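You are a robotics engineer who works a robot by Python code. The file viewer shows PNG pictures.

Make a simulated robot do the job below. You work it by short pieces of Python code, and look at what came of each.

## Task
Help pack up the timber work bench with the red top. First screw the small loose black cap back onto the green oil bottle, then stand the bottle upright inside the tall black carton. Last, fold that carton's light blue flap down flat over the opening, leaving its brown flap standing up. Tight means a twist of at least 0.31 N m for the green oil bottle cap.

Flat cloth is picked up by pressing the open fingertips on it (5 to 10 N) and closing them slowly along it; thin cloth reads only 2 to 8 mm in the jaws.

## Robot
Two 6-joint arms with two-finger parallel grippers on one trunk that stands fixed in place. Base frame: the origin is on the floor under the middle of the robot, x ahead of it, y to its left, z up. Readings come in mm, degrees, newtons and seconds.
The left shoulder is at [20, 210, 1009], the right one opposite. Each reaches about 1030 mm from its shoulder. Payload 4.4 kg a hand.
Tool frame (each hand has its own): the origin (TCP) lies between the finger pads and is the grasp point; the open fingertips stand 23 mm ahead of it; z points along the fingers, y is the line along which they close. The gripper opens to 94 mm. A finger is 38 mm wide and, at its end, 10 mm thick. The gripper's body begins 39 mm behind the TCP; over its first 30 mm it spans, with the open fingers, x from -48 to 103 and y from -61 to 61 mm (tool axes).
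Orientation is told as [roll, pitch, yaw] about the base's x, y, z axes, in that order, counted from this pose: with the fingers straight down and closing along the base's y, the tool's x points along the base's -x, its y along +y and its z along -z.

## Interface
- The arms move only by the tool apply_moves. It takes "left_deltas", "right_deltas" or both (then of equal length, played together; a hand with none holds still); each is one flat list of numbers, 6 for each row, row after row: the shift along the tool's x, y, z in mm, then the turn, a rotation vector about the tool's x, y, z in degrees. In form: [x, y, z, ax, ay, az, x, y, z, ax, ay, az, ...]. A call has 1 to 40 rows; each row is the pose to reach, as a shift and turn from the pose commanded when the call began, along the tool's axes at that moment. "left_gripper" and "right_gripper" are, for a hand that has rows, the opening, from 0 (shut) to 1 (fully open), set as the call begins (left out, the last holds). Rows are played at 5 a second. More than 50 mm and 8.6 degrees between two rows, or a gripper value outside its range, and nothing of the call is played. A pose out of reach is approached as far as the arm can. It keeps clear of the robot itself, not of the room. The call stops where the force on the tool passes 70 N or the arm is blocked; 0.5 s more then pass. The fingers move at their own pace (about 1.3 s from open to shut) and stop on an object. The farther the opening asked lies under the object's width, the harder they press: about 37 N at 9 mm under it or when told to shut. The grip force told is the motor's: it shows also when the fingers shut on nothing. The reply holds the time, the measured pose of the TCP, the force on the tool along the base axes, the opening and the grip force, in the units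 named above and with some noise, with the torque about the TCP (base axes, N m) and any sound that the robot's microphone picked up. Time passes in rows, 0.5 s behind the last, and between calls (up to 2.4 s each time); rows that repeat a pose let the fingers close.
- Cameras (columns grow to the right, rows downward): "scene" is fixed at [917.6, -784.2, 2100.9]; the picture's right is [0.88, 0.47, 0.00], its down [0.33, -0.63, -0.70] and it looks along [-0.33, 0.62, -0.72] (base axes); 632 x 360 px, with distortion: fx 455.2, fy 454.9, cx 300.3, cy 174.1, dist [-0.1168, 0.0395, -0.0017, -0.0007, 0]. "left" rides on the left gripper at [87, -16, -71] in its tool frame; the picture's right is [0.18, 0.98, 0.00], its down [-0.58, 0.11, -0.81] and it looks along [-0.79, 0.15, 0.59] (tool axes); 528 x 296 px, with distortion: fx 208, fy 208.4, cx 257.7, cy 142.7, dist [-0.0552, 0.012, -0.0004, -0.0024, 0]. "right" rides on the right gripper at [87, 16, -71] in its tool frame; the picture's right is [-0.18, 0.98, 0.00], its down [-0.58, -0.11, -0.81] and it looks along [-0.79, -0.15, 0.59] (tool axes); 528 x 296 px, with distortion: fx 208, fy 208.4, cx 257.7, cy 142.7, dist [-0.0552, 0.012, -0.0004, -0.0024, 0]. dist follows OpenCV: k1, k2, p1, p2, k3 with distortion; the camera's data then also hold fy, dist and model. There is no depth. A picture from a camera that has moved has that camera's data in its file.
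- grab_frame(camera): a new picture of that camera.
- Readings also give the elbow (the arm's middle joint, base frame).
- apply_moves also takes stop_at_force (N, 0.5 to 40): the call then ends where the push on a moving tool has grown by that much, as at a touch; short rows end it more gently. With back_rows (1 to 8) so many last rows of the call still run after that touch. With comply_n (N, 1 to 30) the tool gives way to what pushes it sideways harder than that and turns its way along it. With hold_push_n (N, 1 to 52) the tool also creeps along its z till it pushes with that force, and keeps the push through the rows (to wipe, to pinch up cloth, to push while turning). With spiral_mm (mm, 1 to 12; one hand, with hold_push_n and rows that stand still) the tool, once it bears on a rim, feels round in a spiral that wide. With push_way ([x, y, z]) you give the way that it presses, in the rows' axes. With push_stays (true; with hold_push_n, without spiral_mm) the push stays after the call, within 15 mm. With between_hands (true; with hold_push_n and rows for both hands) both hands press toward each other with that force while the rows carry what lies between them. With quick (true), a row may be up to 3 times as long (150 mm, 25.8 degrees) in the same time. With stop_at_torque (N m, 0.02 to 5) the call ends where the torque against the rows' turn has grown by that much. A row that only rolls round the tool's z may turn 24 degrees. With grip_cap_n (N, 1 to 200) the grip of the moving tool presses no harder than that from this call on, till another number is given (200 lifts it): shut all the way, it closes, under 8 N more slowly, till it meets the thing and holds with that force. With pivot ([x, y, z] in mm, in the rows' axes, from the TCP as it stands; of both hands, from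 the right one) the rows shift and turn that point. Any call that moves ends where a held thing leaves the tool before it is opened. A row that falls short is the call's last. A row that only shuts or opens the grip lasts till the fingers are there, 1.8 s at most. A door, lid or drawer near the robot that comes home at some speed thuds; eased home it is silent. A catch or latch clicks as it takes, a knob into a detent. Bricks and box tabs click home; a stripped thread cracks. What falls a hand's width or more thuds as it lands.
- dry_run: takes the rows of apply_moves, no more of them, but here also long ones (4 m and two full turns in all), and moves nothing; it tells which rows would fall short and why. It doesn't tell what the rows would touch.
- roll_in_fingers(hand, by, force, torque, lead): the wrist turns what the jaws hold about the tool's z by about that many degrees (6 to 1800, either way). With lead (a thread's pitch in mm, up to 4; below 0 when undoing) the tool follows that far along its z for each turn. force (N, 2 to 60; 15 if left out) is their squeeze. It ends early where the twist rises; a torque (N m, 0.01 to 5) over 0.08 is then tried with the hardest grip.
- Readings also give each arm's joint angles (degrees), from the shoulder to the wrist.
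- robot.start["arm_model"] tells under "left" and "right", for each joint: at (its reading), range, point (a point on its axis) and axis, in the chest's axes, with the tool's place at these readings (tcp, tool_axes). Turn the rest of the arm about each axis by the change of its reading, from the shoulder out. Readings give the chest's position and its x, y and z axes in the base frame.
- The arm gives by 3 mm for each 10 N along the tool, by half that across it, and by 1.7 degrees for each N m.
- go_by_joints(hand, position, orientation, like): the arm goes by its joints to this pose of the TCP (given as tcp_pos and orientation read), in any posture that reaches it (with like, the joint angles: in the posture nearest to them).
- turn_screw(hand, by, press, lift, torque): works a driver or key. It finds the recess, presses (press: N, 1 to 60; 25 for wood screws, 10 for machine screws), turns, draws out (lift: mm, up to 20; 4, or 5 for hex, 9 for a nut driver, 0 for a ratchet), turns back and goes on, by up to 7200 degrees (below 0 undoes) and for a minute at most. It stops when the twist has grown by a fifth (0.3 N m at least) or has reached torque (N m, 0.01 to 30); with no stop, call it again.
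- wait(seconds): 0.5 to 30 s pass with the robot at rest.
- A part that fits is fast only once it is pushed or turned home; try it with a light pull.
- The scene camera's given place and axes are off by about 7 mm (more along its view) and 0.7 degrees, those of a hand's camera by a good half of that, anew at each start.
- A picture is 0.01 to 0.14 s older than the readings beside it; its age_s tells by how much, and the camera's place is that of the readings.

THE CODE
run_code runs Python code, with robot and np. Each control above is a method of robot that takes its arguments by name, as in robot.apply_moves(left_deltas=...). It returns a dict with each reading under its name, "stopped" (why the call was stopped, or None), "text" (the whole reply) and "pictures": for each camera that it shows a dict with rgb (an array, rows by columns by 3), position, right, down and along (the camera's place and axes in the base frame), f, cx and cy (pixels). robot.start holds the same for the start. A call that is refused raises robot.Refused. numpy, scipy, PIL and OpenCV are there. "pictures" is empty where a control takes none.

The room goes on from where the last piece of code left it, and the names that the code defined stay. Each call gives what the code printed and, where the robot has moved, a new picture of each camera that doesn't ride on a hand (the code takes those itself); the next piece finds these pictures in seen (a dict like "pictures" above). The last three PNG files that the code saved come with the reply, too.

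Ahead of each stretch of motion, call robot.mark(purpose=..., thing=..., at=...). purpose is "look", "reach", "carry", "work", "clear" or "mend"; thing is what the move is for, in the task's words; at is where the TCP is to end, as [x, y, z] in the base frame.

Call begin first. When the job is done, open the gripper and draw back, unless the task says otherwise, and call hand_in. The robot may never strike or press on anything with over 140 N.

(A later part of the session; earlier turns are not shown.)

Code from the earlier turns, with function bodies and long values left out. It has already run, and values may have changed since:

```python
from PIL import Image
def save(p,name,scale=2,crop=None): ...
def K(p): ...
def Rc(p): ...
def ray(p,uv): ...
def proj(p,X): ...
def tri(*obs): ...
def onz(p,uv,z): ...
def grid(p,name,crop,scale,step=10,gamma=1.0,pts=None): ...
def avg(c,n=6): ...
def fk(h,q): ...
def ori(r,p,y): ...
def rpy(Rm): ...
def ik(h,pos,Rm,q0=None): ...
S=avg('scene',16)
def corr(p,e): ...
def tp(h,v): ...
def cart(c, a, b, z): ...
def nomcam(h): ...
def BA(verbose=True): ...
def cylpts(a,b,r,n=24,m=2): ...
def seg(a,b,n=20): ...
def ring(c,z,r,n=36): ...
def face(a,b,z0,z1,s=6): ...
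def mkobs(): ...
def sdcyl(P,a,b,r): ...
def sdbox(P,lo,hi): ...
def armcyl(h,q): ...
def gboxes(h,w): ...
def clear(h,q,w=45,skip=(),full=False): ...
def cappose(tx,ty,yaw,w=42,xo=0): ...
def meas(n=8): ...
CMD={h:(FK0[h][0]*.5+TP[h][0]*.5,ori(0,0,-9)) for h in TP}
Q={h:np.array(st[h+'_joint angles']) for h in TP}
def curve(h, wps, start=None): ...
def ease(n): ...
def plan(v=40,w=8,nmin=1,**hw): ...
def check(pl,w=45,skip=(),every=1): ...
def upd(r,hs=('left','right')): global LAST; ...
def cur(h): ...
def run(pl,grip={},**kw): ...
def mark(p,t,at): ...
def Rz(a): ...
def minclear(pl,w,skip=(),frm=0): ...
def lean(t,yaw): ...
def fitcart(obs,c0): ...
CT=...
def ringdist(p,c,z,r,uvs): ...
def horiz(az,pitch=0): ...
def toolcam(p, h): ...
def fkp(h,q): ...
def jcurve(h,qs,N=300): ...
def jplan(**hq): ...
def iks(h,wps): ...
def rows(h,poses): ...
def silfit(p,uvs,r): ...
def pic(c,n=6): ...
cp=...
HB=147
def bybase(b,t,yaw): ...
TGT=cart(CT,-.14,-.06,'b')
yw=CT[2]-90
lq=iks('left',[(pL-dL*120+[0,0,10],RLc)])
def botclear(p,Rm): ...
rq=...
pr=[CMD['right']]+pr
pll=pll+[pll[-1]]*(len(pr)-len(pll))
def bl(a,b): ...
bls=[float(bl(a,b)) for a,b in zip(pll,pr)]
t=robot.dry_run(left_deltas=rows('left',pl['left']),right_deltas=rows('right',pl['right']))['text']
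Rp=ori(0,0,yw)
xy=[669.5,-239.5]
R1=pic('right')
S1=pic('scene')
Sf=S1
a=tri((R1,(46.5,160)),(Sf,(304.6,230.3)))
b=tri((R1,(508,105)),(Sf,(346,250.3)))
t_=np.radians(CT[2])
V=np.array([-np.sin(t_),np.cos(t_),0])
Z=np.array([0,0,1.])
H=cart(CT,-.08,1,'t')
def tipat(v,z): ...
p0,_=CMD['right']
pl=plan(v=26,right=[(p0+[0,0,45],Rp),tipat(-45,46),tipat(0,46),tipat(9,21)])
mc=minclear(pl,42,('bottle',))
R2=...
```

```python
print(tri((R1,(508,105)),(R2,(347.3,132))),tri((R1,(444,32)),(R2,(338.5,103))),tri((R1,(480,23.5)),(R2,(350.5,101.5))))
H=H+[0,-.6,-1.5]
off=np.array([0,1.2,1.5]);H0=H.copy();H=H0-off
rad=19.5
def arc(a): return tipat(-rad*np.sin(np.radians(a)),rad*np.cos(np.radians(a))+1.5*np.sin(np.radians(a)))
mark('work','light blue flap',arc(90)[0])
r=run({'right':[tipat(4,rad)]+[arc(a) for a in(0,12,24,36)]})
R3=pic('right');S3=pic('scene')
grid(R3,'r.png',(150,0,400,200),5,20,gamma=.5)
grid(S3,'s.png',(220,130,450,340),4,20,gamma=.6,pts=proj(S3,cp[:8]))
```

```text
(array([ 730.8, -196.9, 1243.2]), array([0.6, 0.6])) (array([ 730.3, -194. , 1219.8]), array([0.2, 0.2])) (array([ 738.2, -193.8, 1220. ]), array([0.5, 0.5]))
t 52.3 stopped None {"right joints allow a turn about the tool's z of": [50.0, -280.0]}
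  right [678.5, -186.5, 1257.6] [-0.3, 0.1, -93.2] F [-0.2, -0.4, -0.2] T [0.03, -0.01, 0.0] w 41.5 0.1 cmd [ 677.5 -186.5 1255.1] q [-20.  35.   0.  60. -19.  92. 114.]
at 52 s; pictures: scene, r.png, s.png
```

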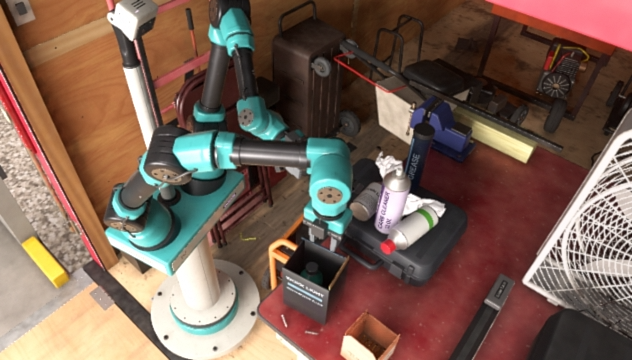

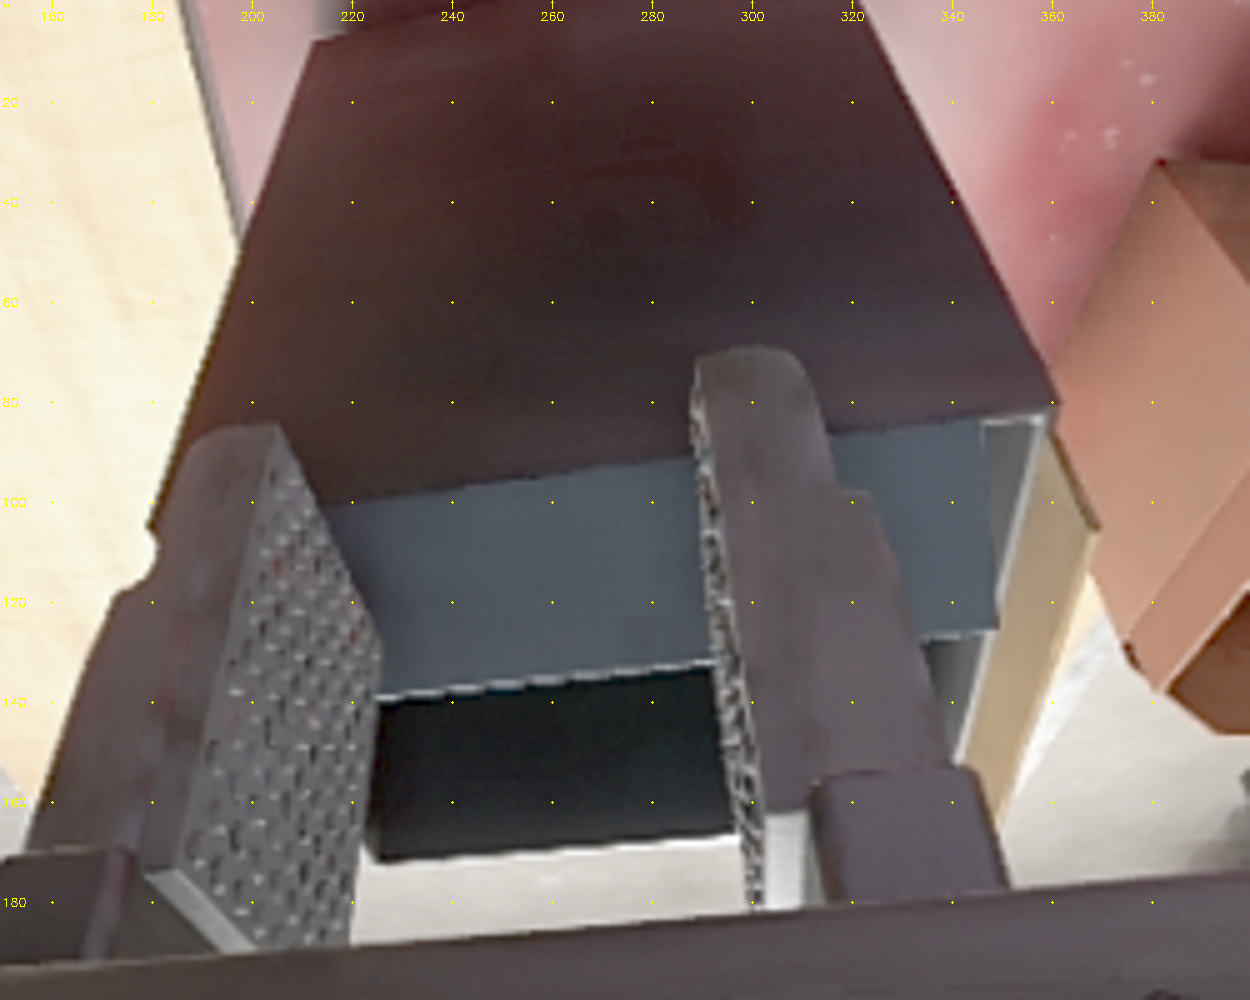

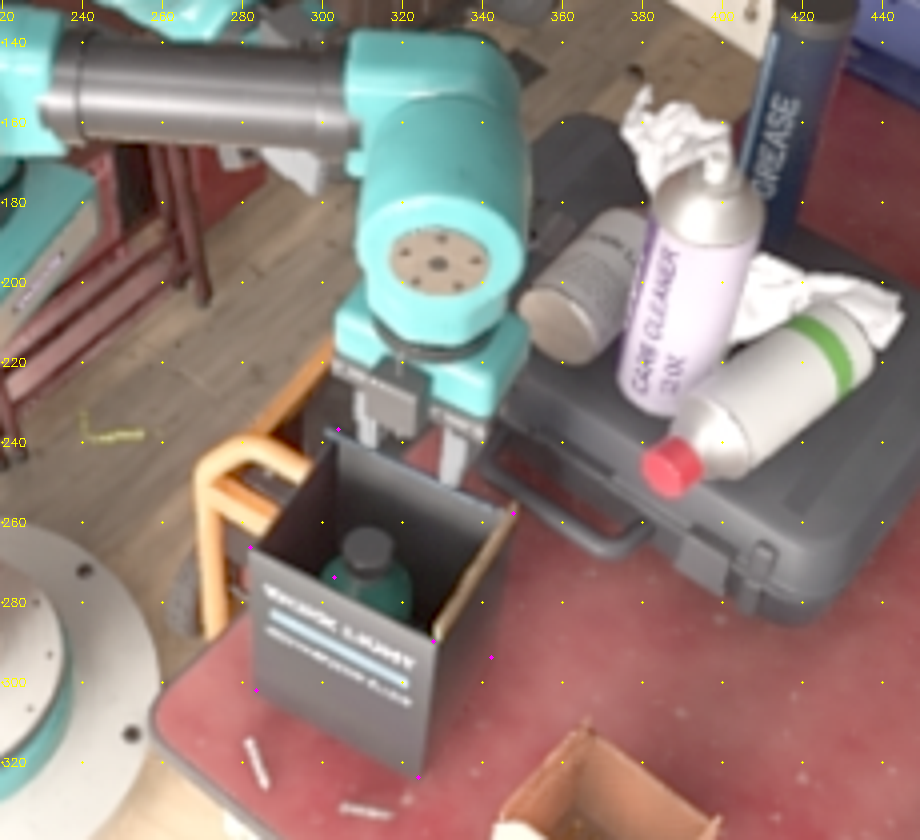

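```python
r=run({'right':[arc(a) for a in(48,60,70,79,86)]+[tipat(-rad,z) for z in(1,-1,-3)]},stop_at_force=3)
R4=pic('right');S4=pic('scene')
grid(R4,'r.png',(150,0,400,200),5,20,gamma=.5)
grid(S4,'s.png',(270,210,370,335),8,10,gamma=.6,pts=proj(S4,cp[:8]))
```

```text
t 54.2 stopped stopped in row 7 (right hand): the force on the tool changed by as much as was asked; the commanded pose now lies on the row's line, as far along as the tool got {"right joints allow a turn about the tool's z of": [60.0, -280.0], 'heard': 'thud', 'stopped in row 7 (right hand)': "the force on the tool changed by as much as was asked; the commanded pose now lies on the row's line, as far along as the tool got"}
  right [676.7, -196.3, 1243.9] [-0.3, 0.1, -93.1] F [0.6, 1.2, 1.2] T [0.02, -0.03, 0.04] w 41.8 0.5 cmd [ 676.7 -196.3 1243.9] q [-19.  34.   0.  63. -19.  90. 113.]
at 54 s; pictures: scene, r.png, s.png
```

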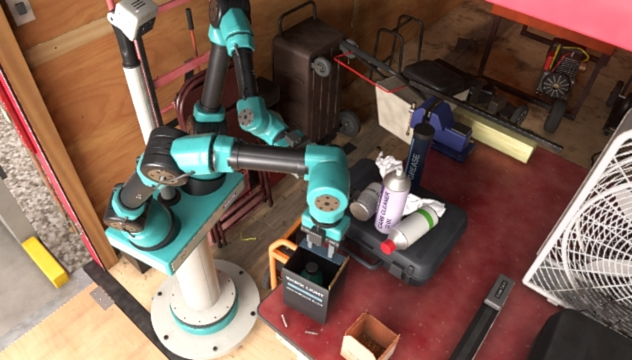

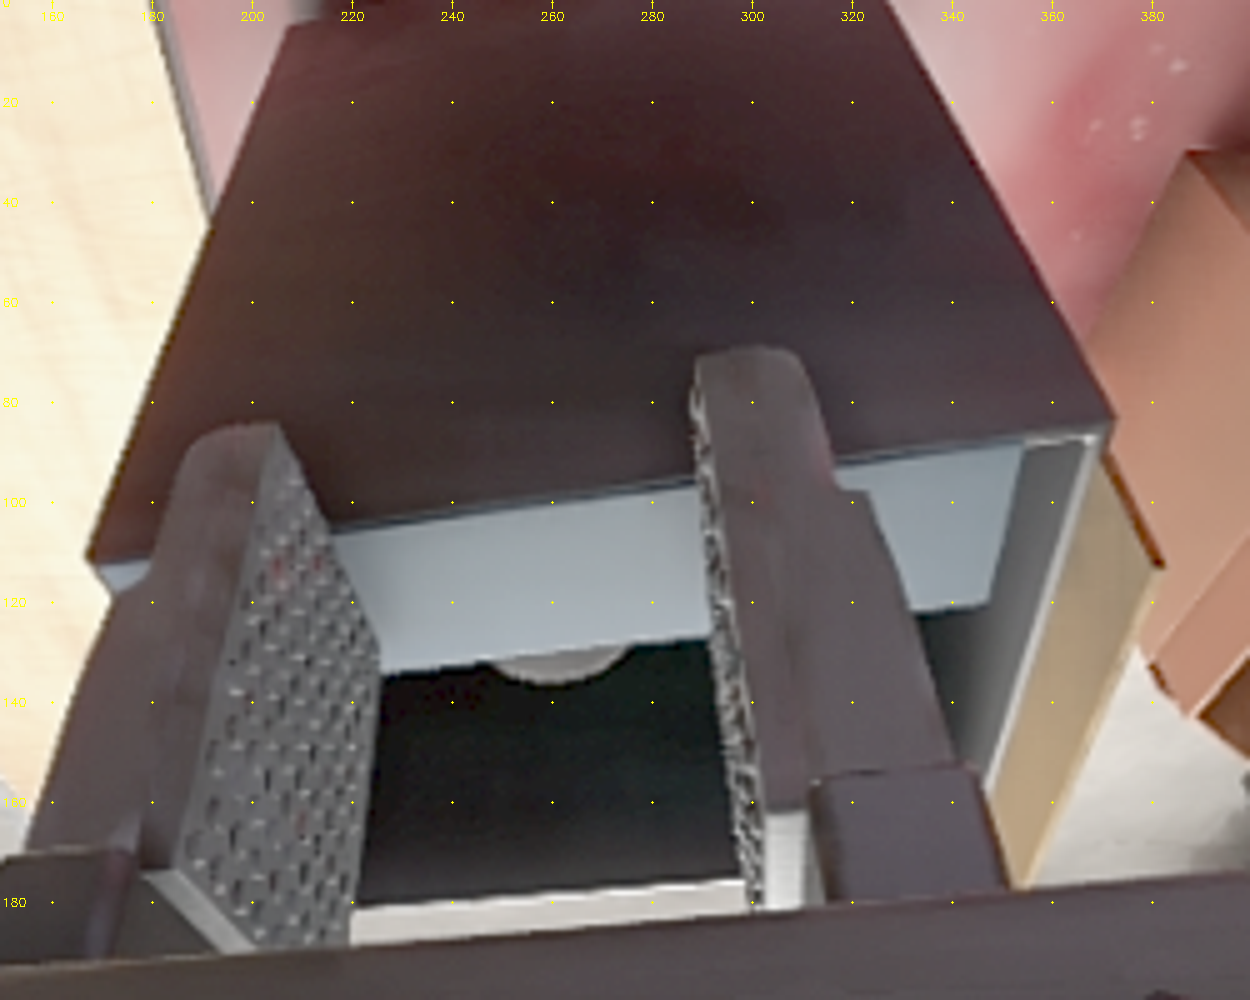

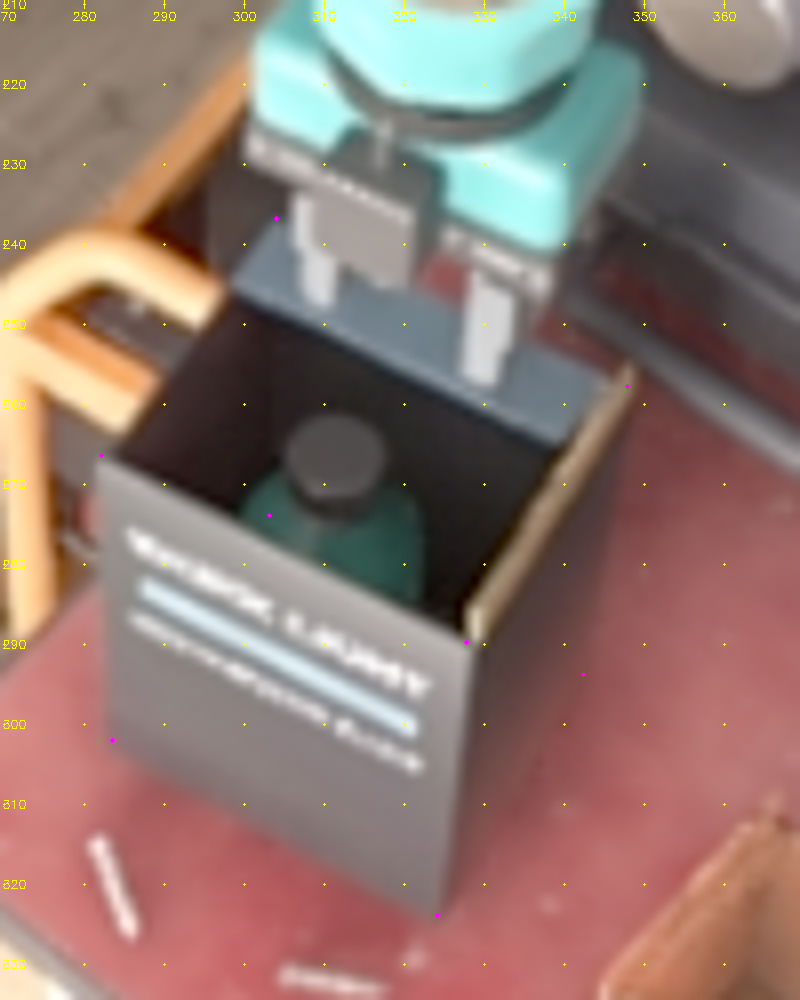

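```python
p0,_=CMD['right']
mark('clear','light blue flap',p0+[-5,0,45])
r=run(plan(v=20,right=[(p0+[-5,0,45],Rp)]))
R5=pic('right');S5=pic('scene',10)
grid(R5,'r.png',(150,0,400,200),5,20,gamma=.5)
grid(S5,'s.png',(270,210,370,335),8,10,gamma=.6,pts=proj(S5,cp[:8]))
Image.fromarray(np.concatenate([S['rgb'][90:,230:],S5['rgb'][90:,230:]],1)).resize((1608,540),Image.LANCZOS).save('c.png')
```

```text
t 55.3 stopped None {"right joints allow a turn about the tool's z of": [60.0, -280.0]}
  right [672.2, -193.6, 1290.4] [-0.1, -0.3, -93.2] F [-1.2, -0.1, 0.4] T [0.04, -0.01, 0.02] w 41.7 0.2 cmd [ 671.7 -196.3 1288.9] q [-20.  35.   0.  55. -19.  97. 112.]
at 55 s; pictures: scene, r.png, s.png, c.png
```

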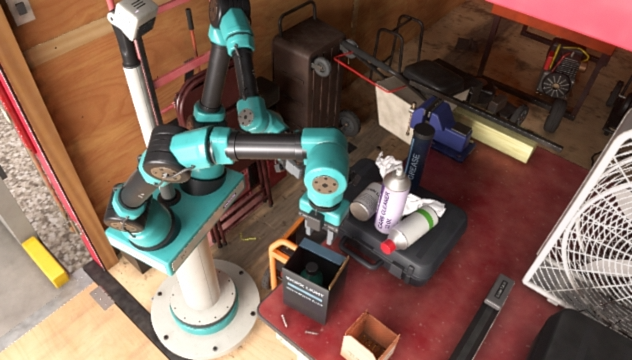

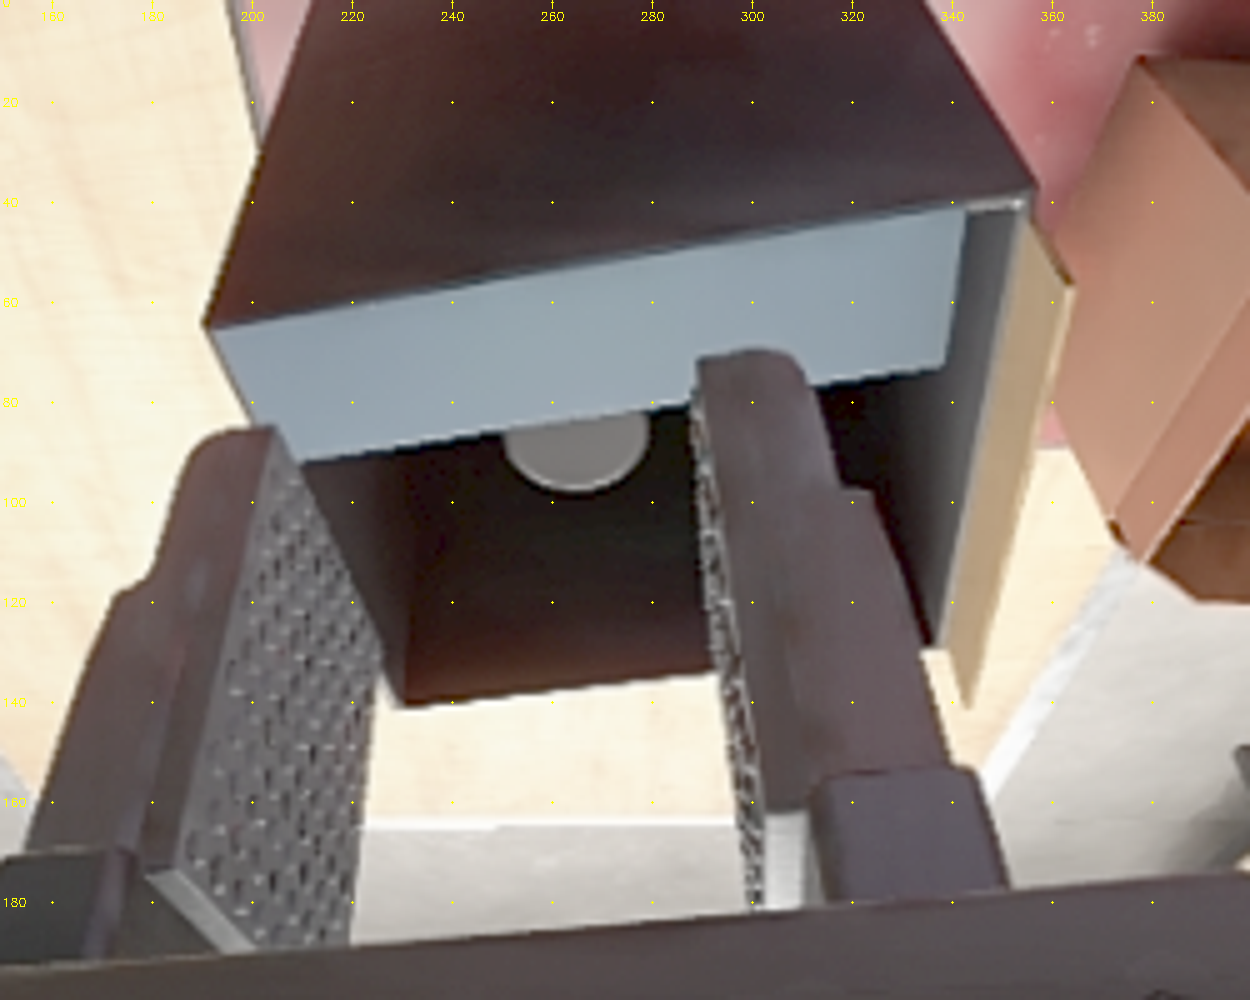

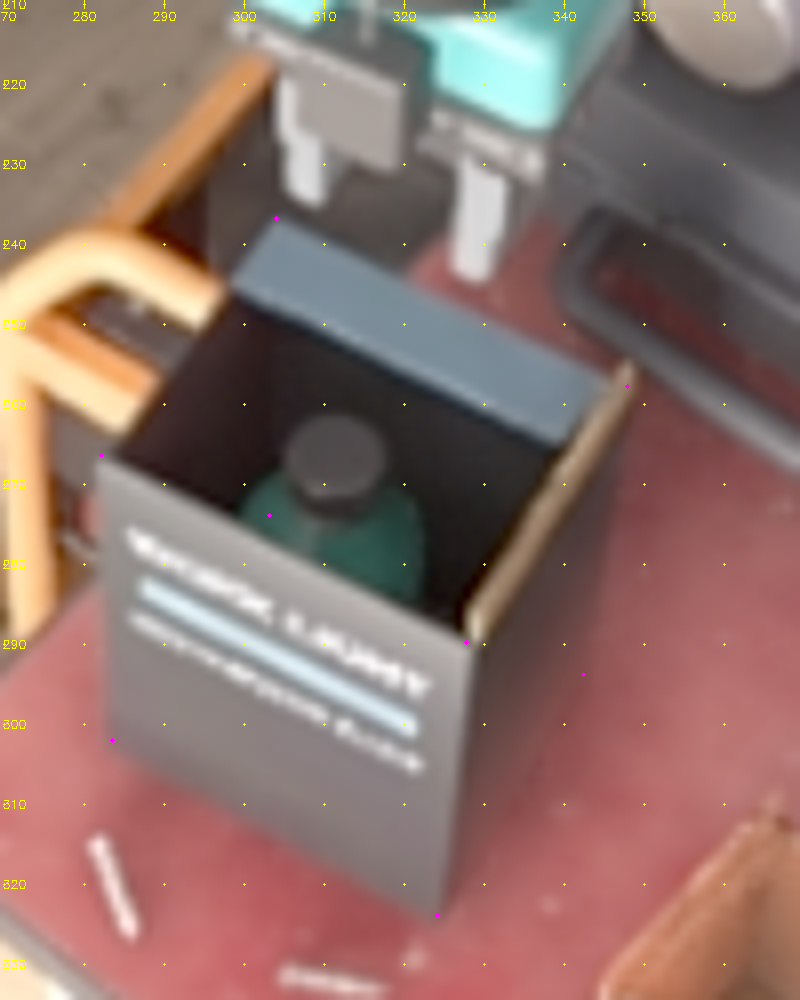

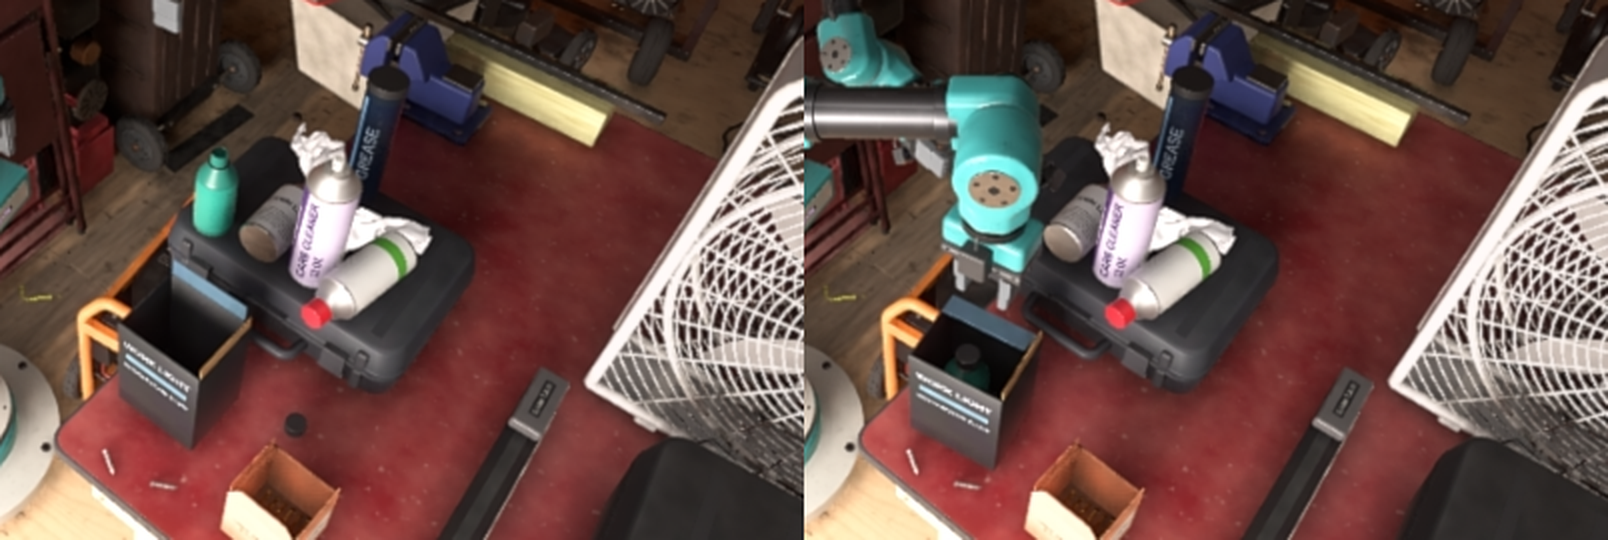

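```python
tip=tri((R5,(338.5,73)),(S5,(339,265)))[0];hin=tri((R5,(343,41)),(S5,(345,257)))[0];print(tip,hin,np.degrees(np.arcsin((tip-hin)[2]/np.linalg.norm(tip-hin))))
tg=np.array([540,-230,1365.])
mark('clear','tall black carton',tg)
r=run(plan(right=[(tg,Rp)]),{'right':94},grip_cap_n=200)
S6=pic('scene',8);grid(S6,'s.png',(240,120,480,360),4,20,gamma=.7,pts=proj(S6,cp[:8]))
```

```text
[ 730.5 -222.4 1218.3] [ 732.7 -196.6 1218.2] 0.22945237562300488
t 56.6 stopped None {"right joints allow a turn about the tool's z of": [50.0, -280.0]}
  right [539.4, -226.0, 1362.5] [0.0, -0.5, -93.1] F [0.0, -0.6, -0.3] T [0.02, -0.02, -0.01] w 94.1 0.0 cmd [ 540. -230. 1365.] q [-25.  16.   0.  73. -19.  99. 116.]
at 57 s; pictures: scene, s.png
```

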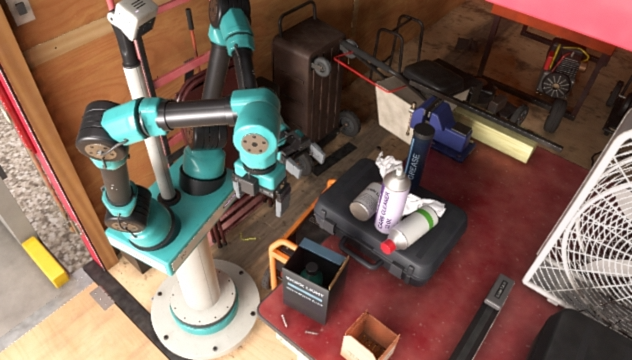

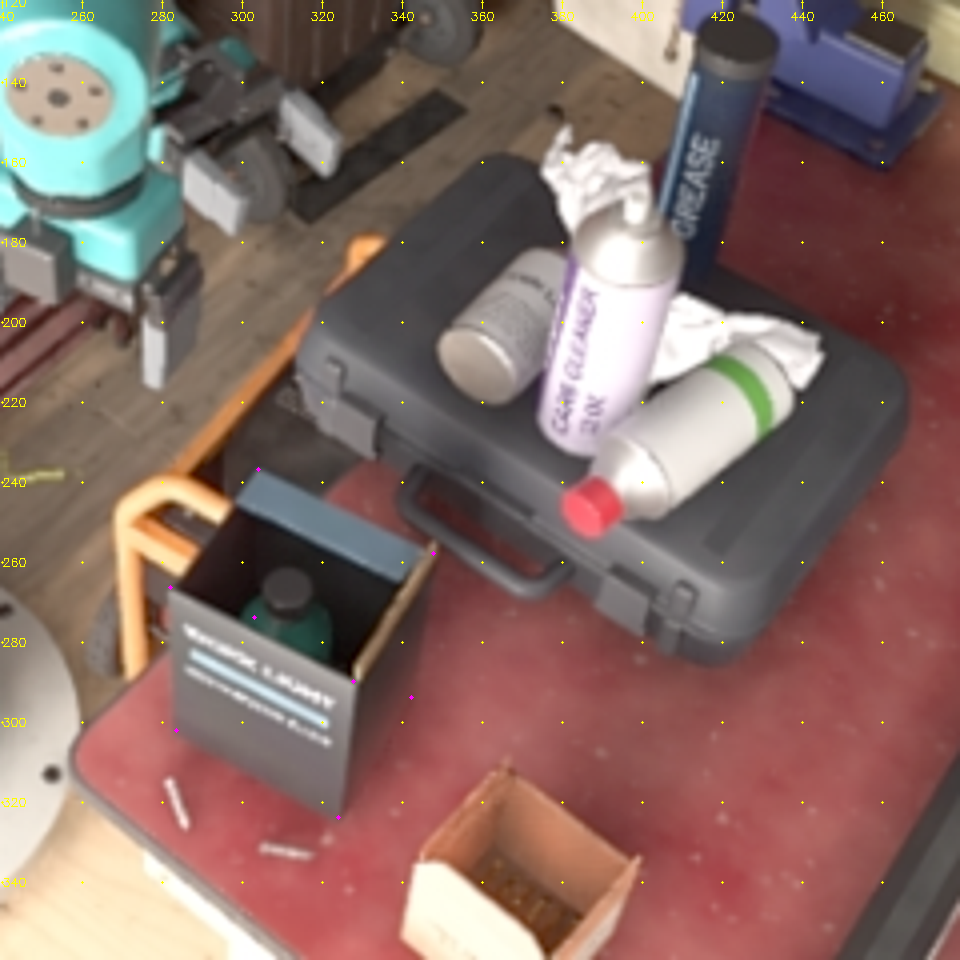

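Request:
hand_in()

```text
Handed in.
```

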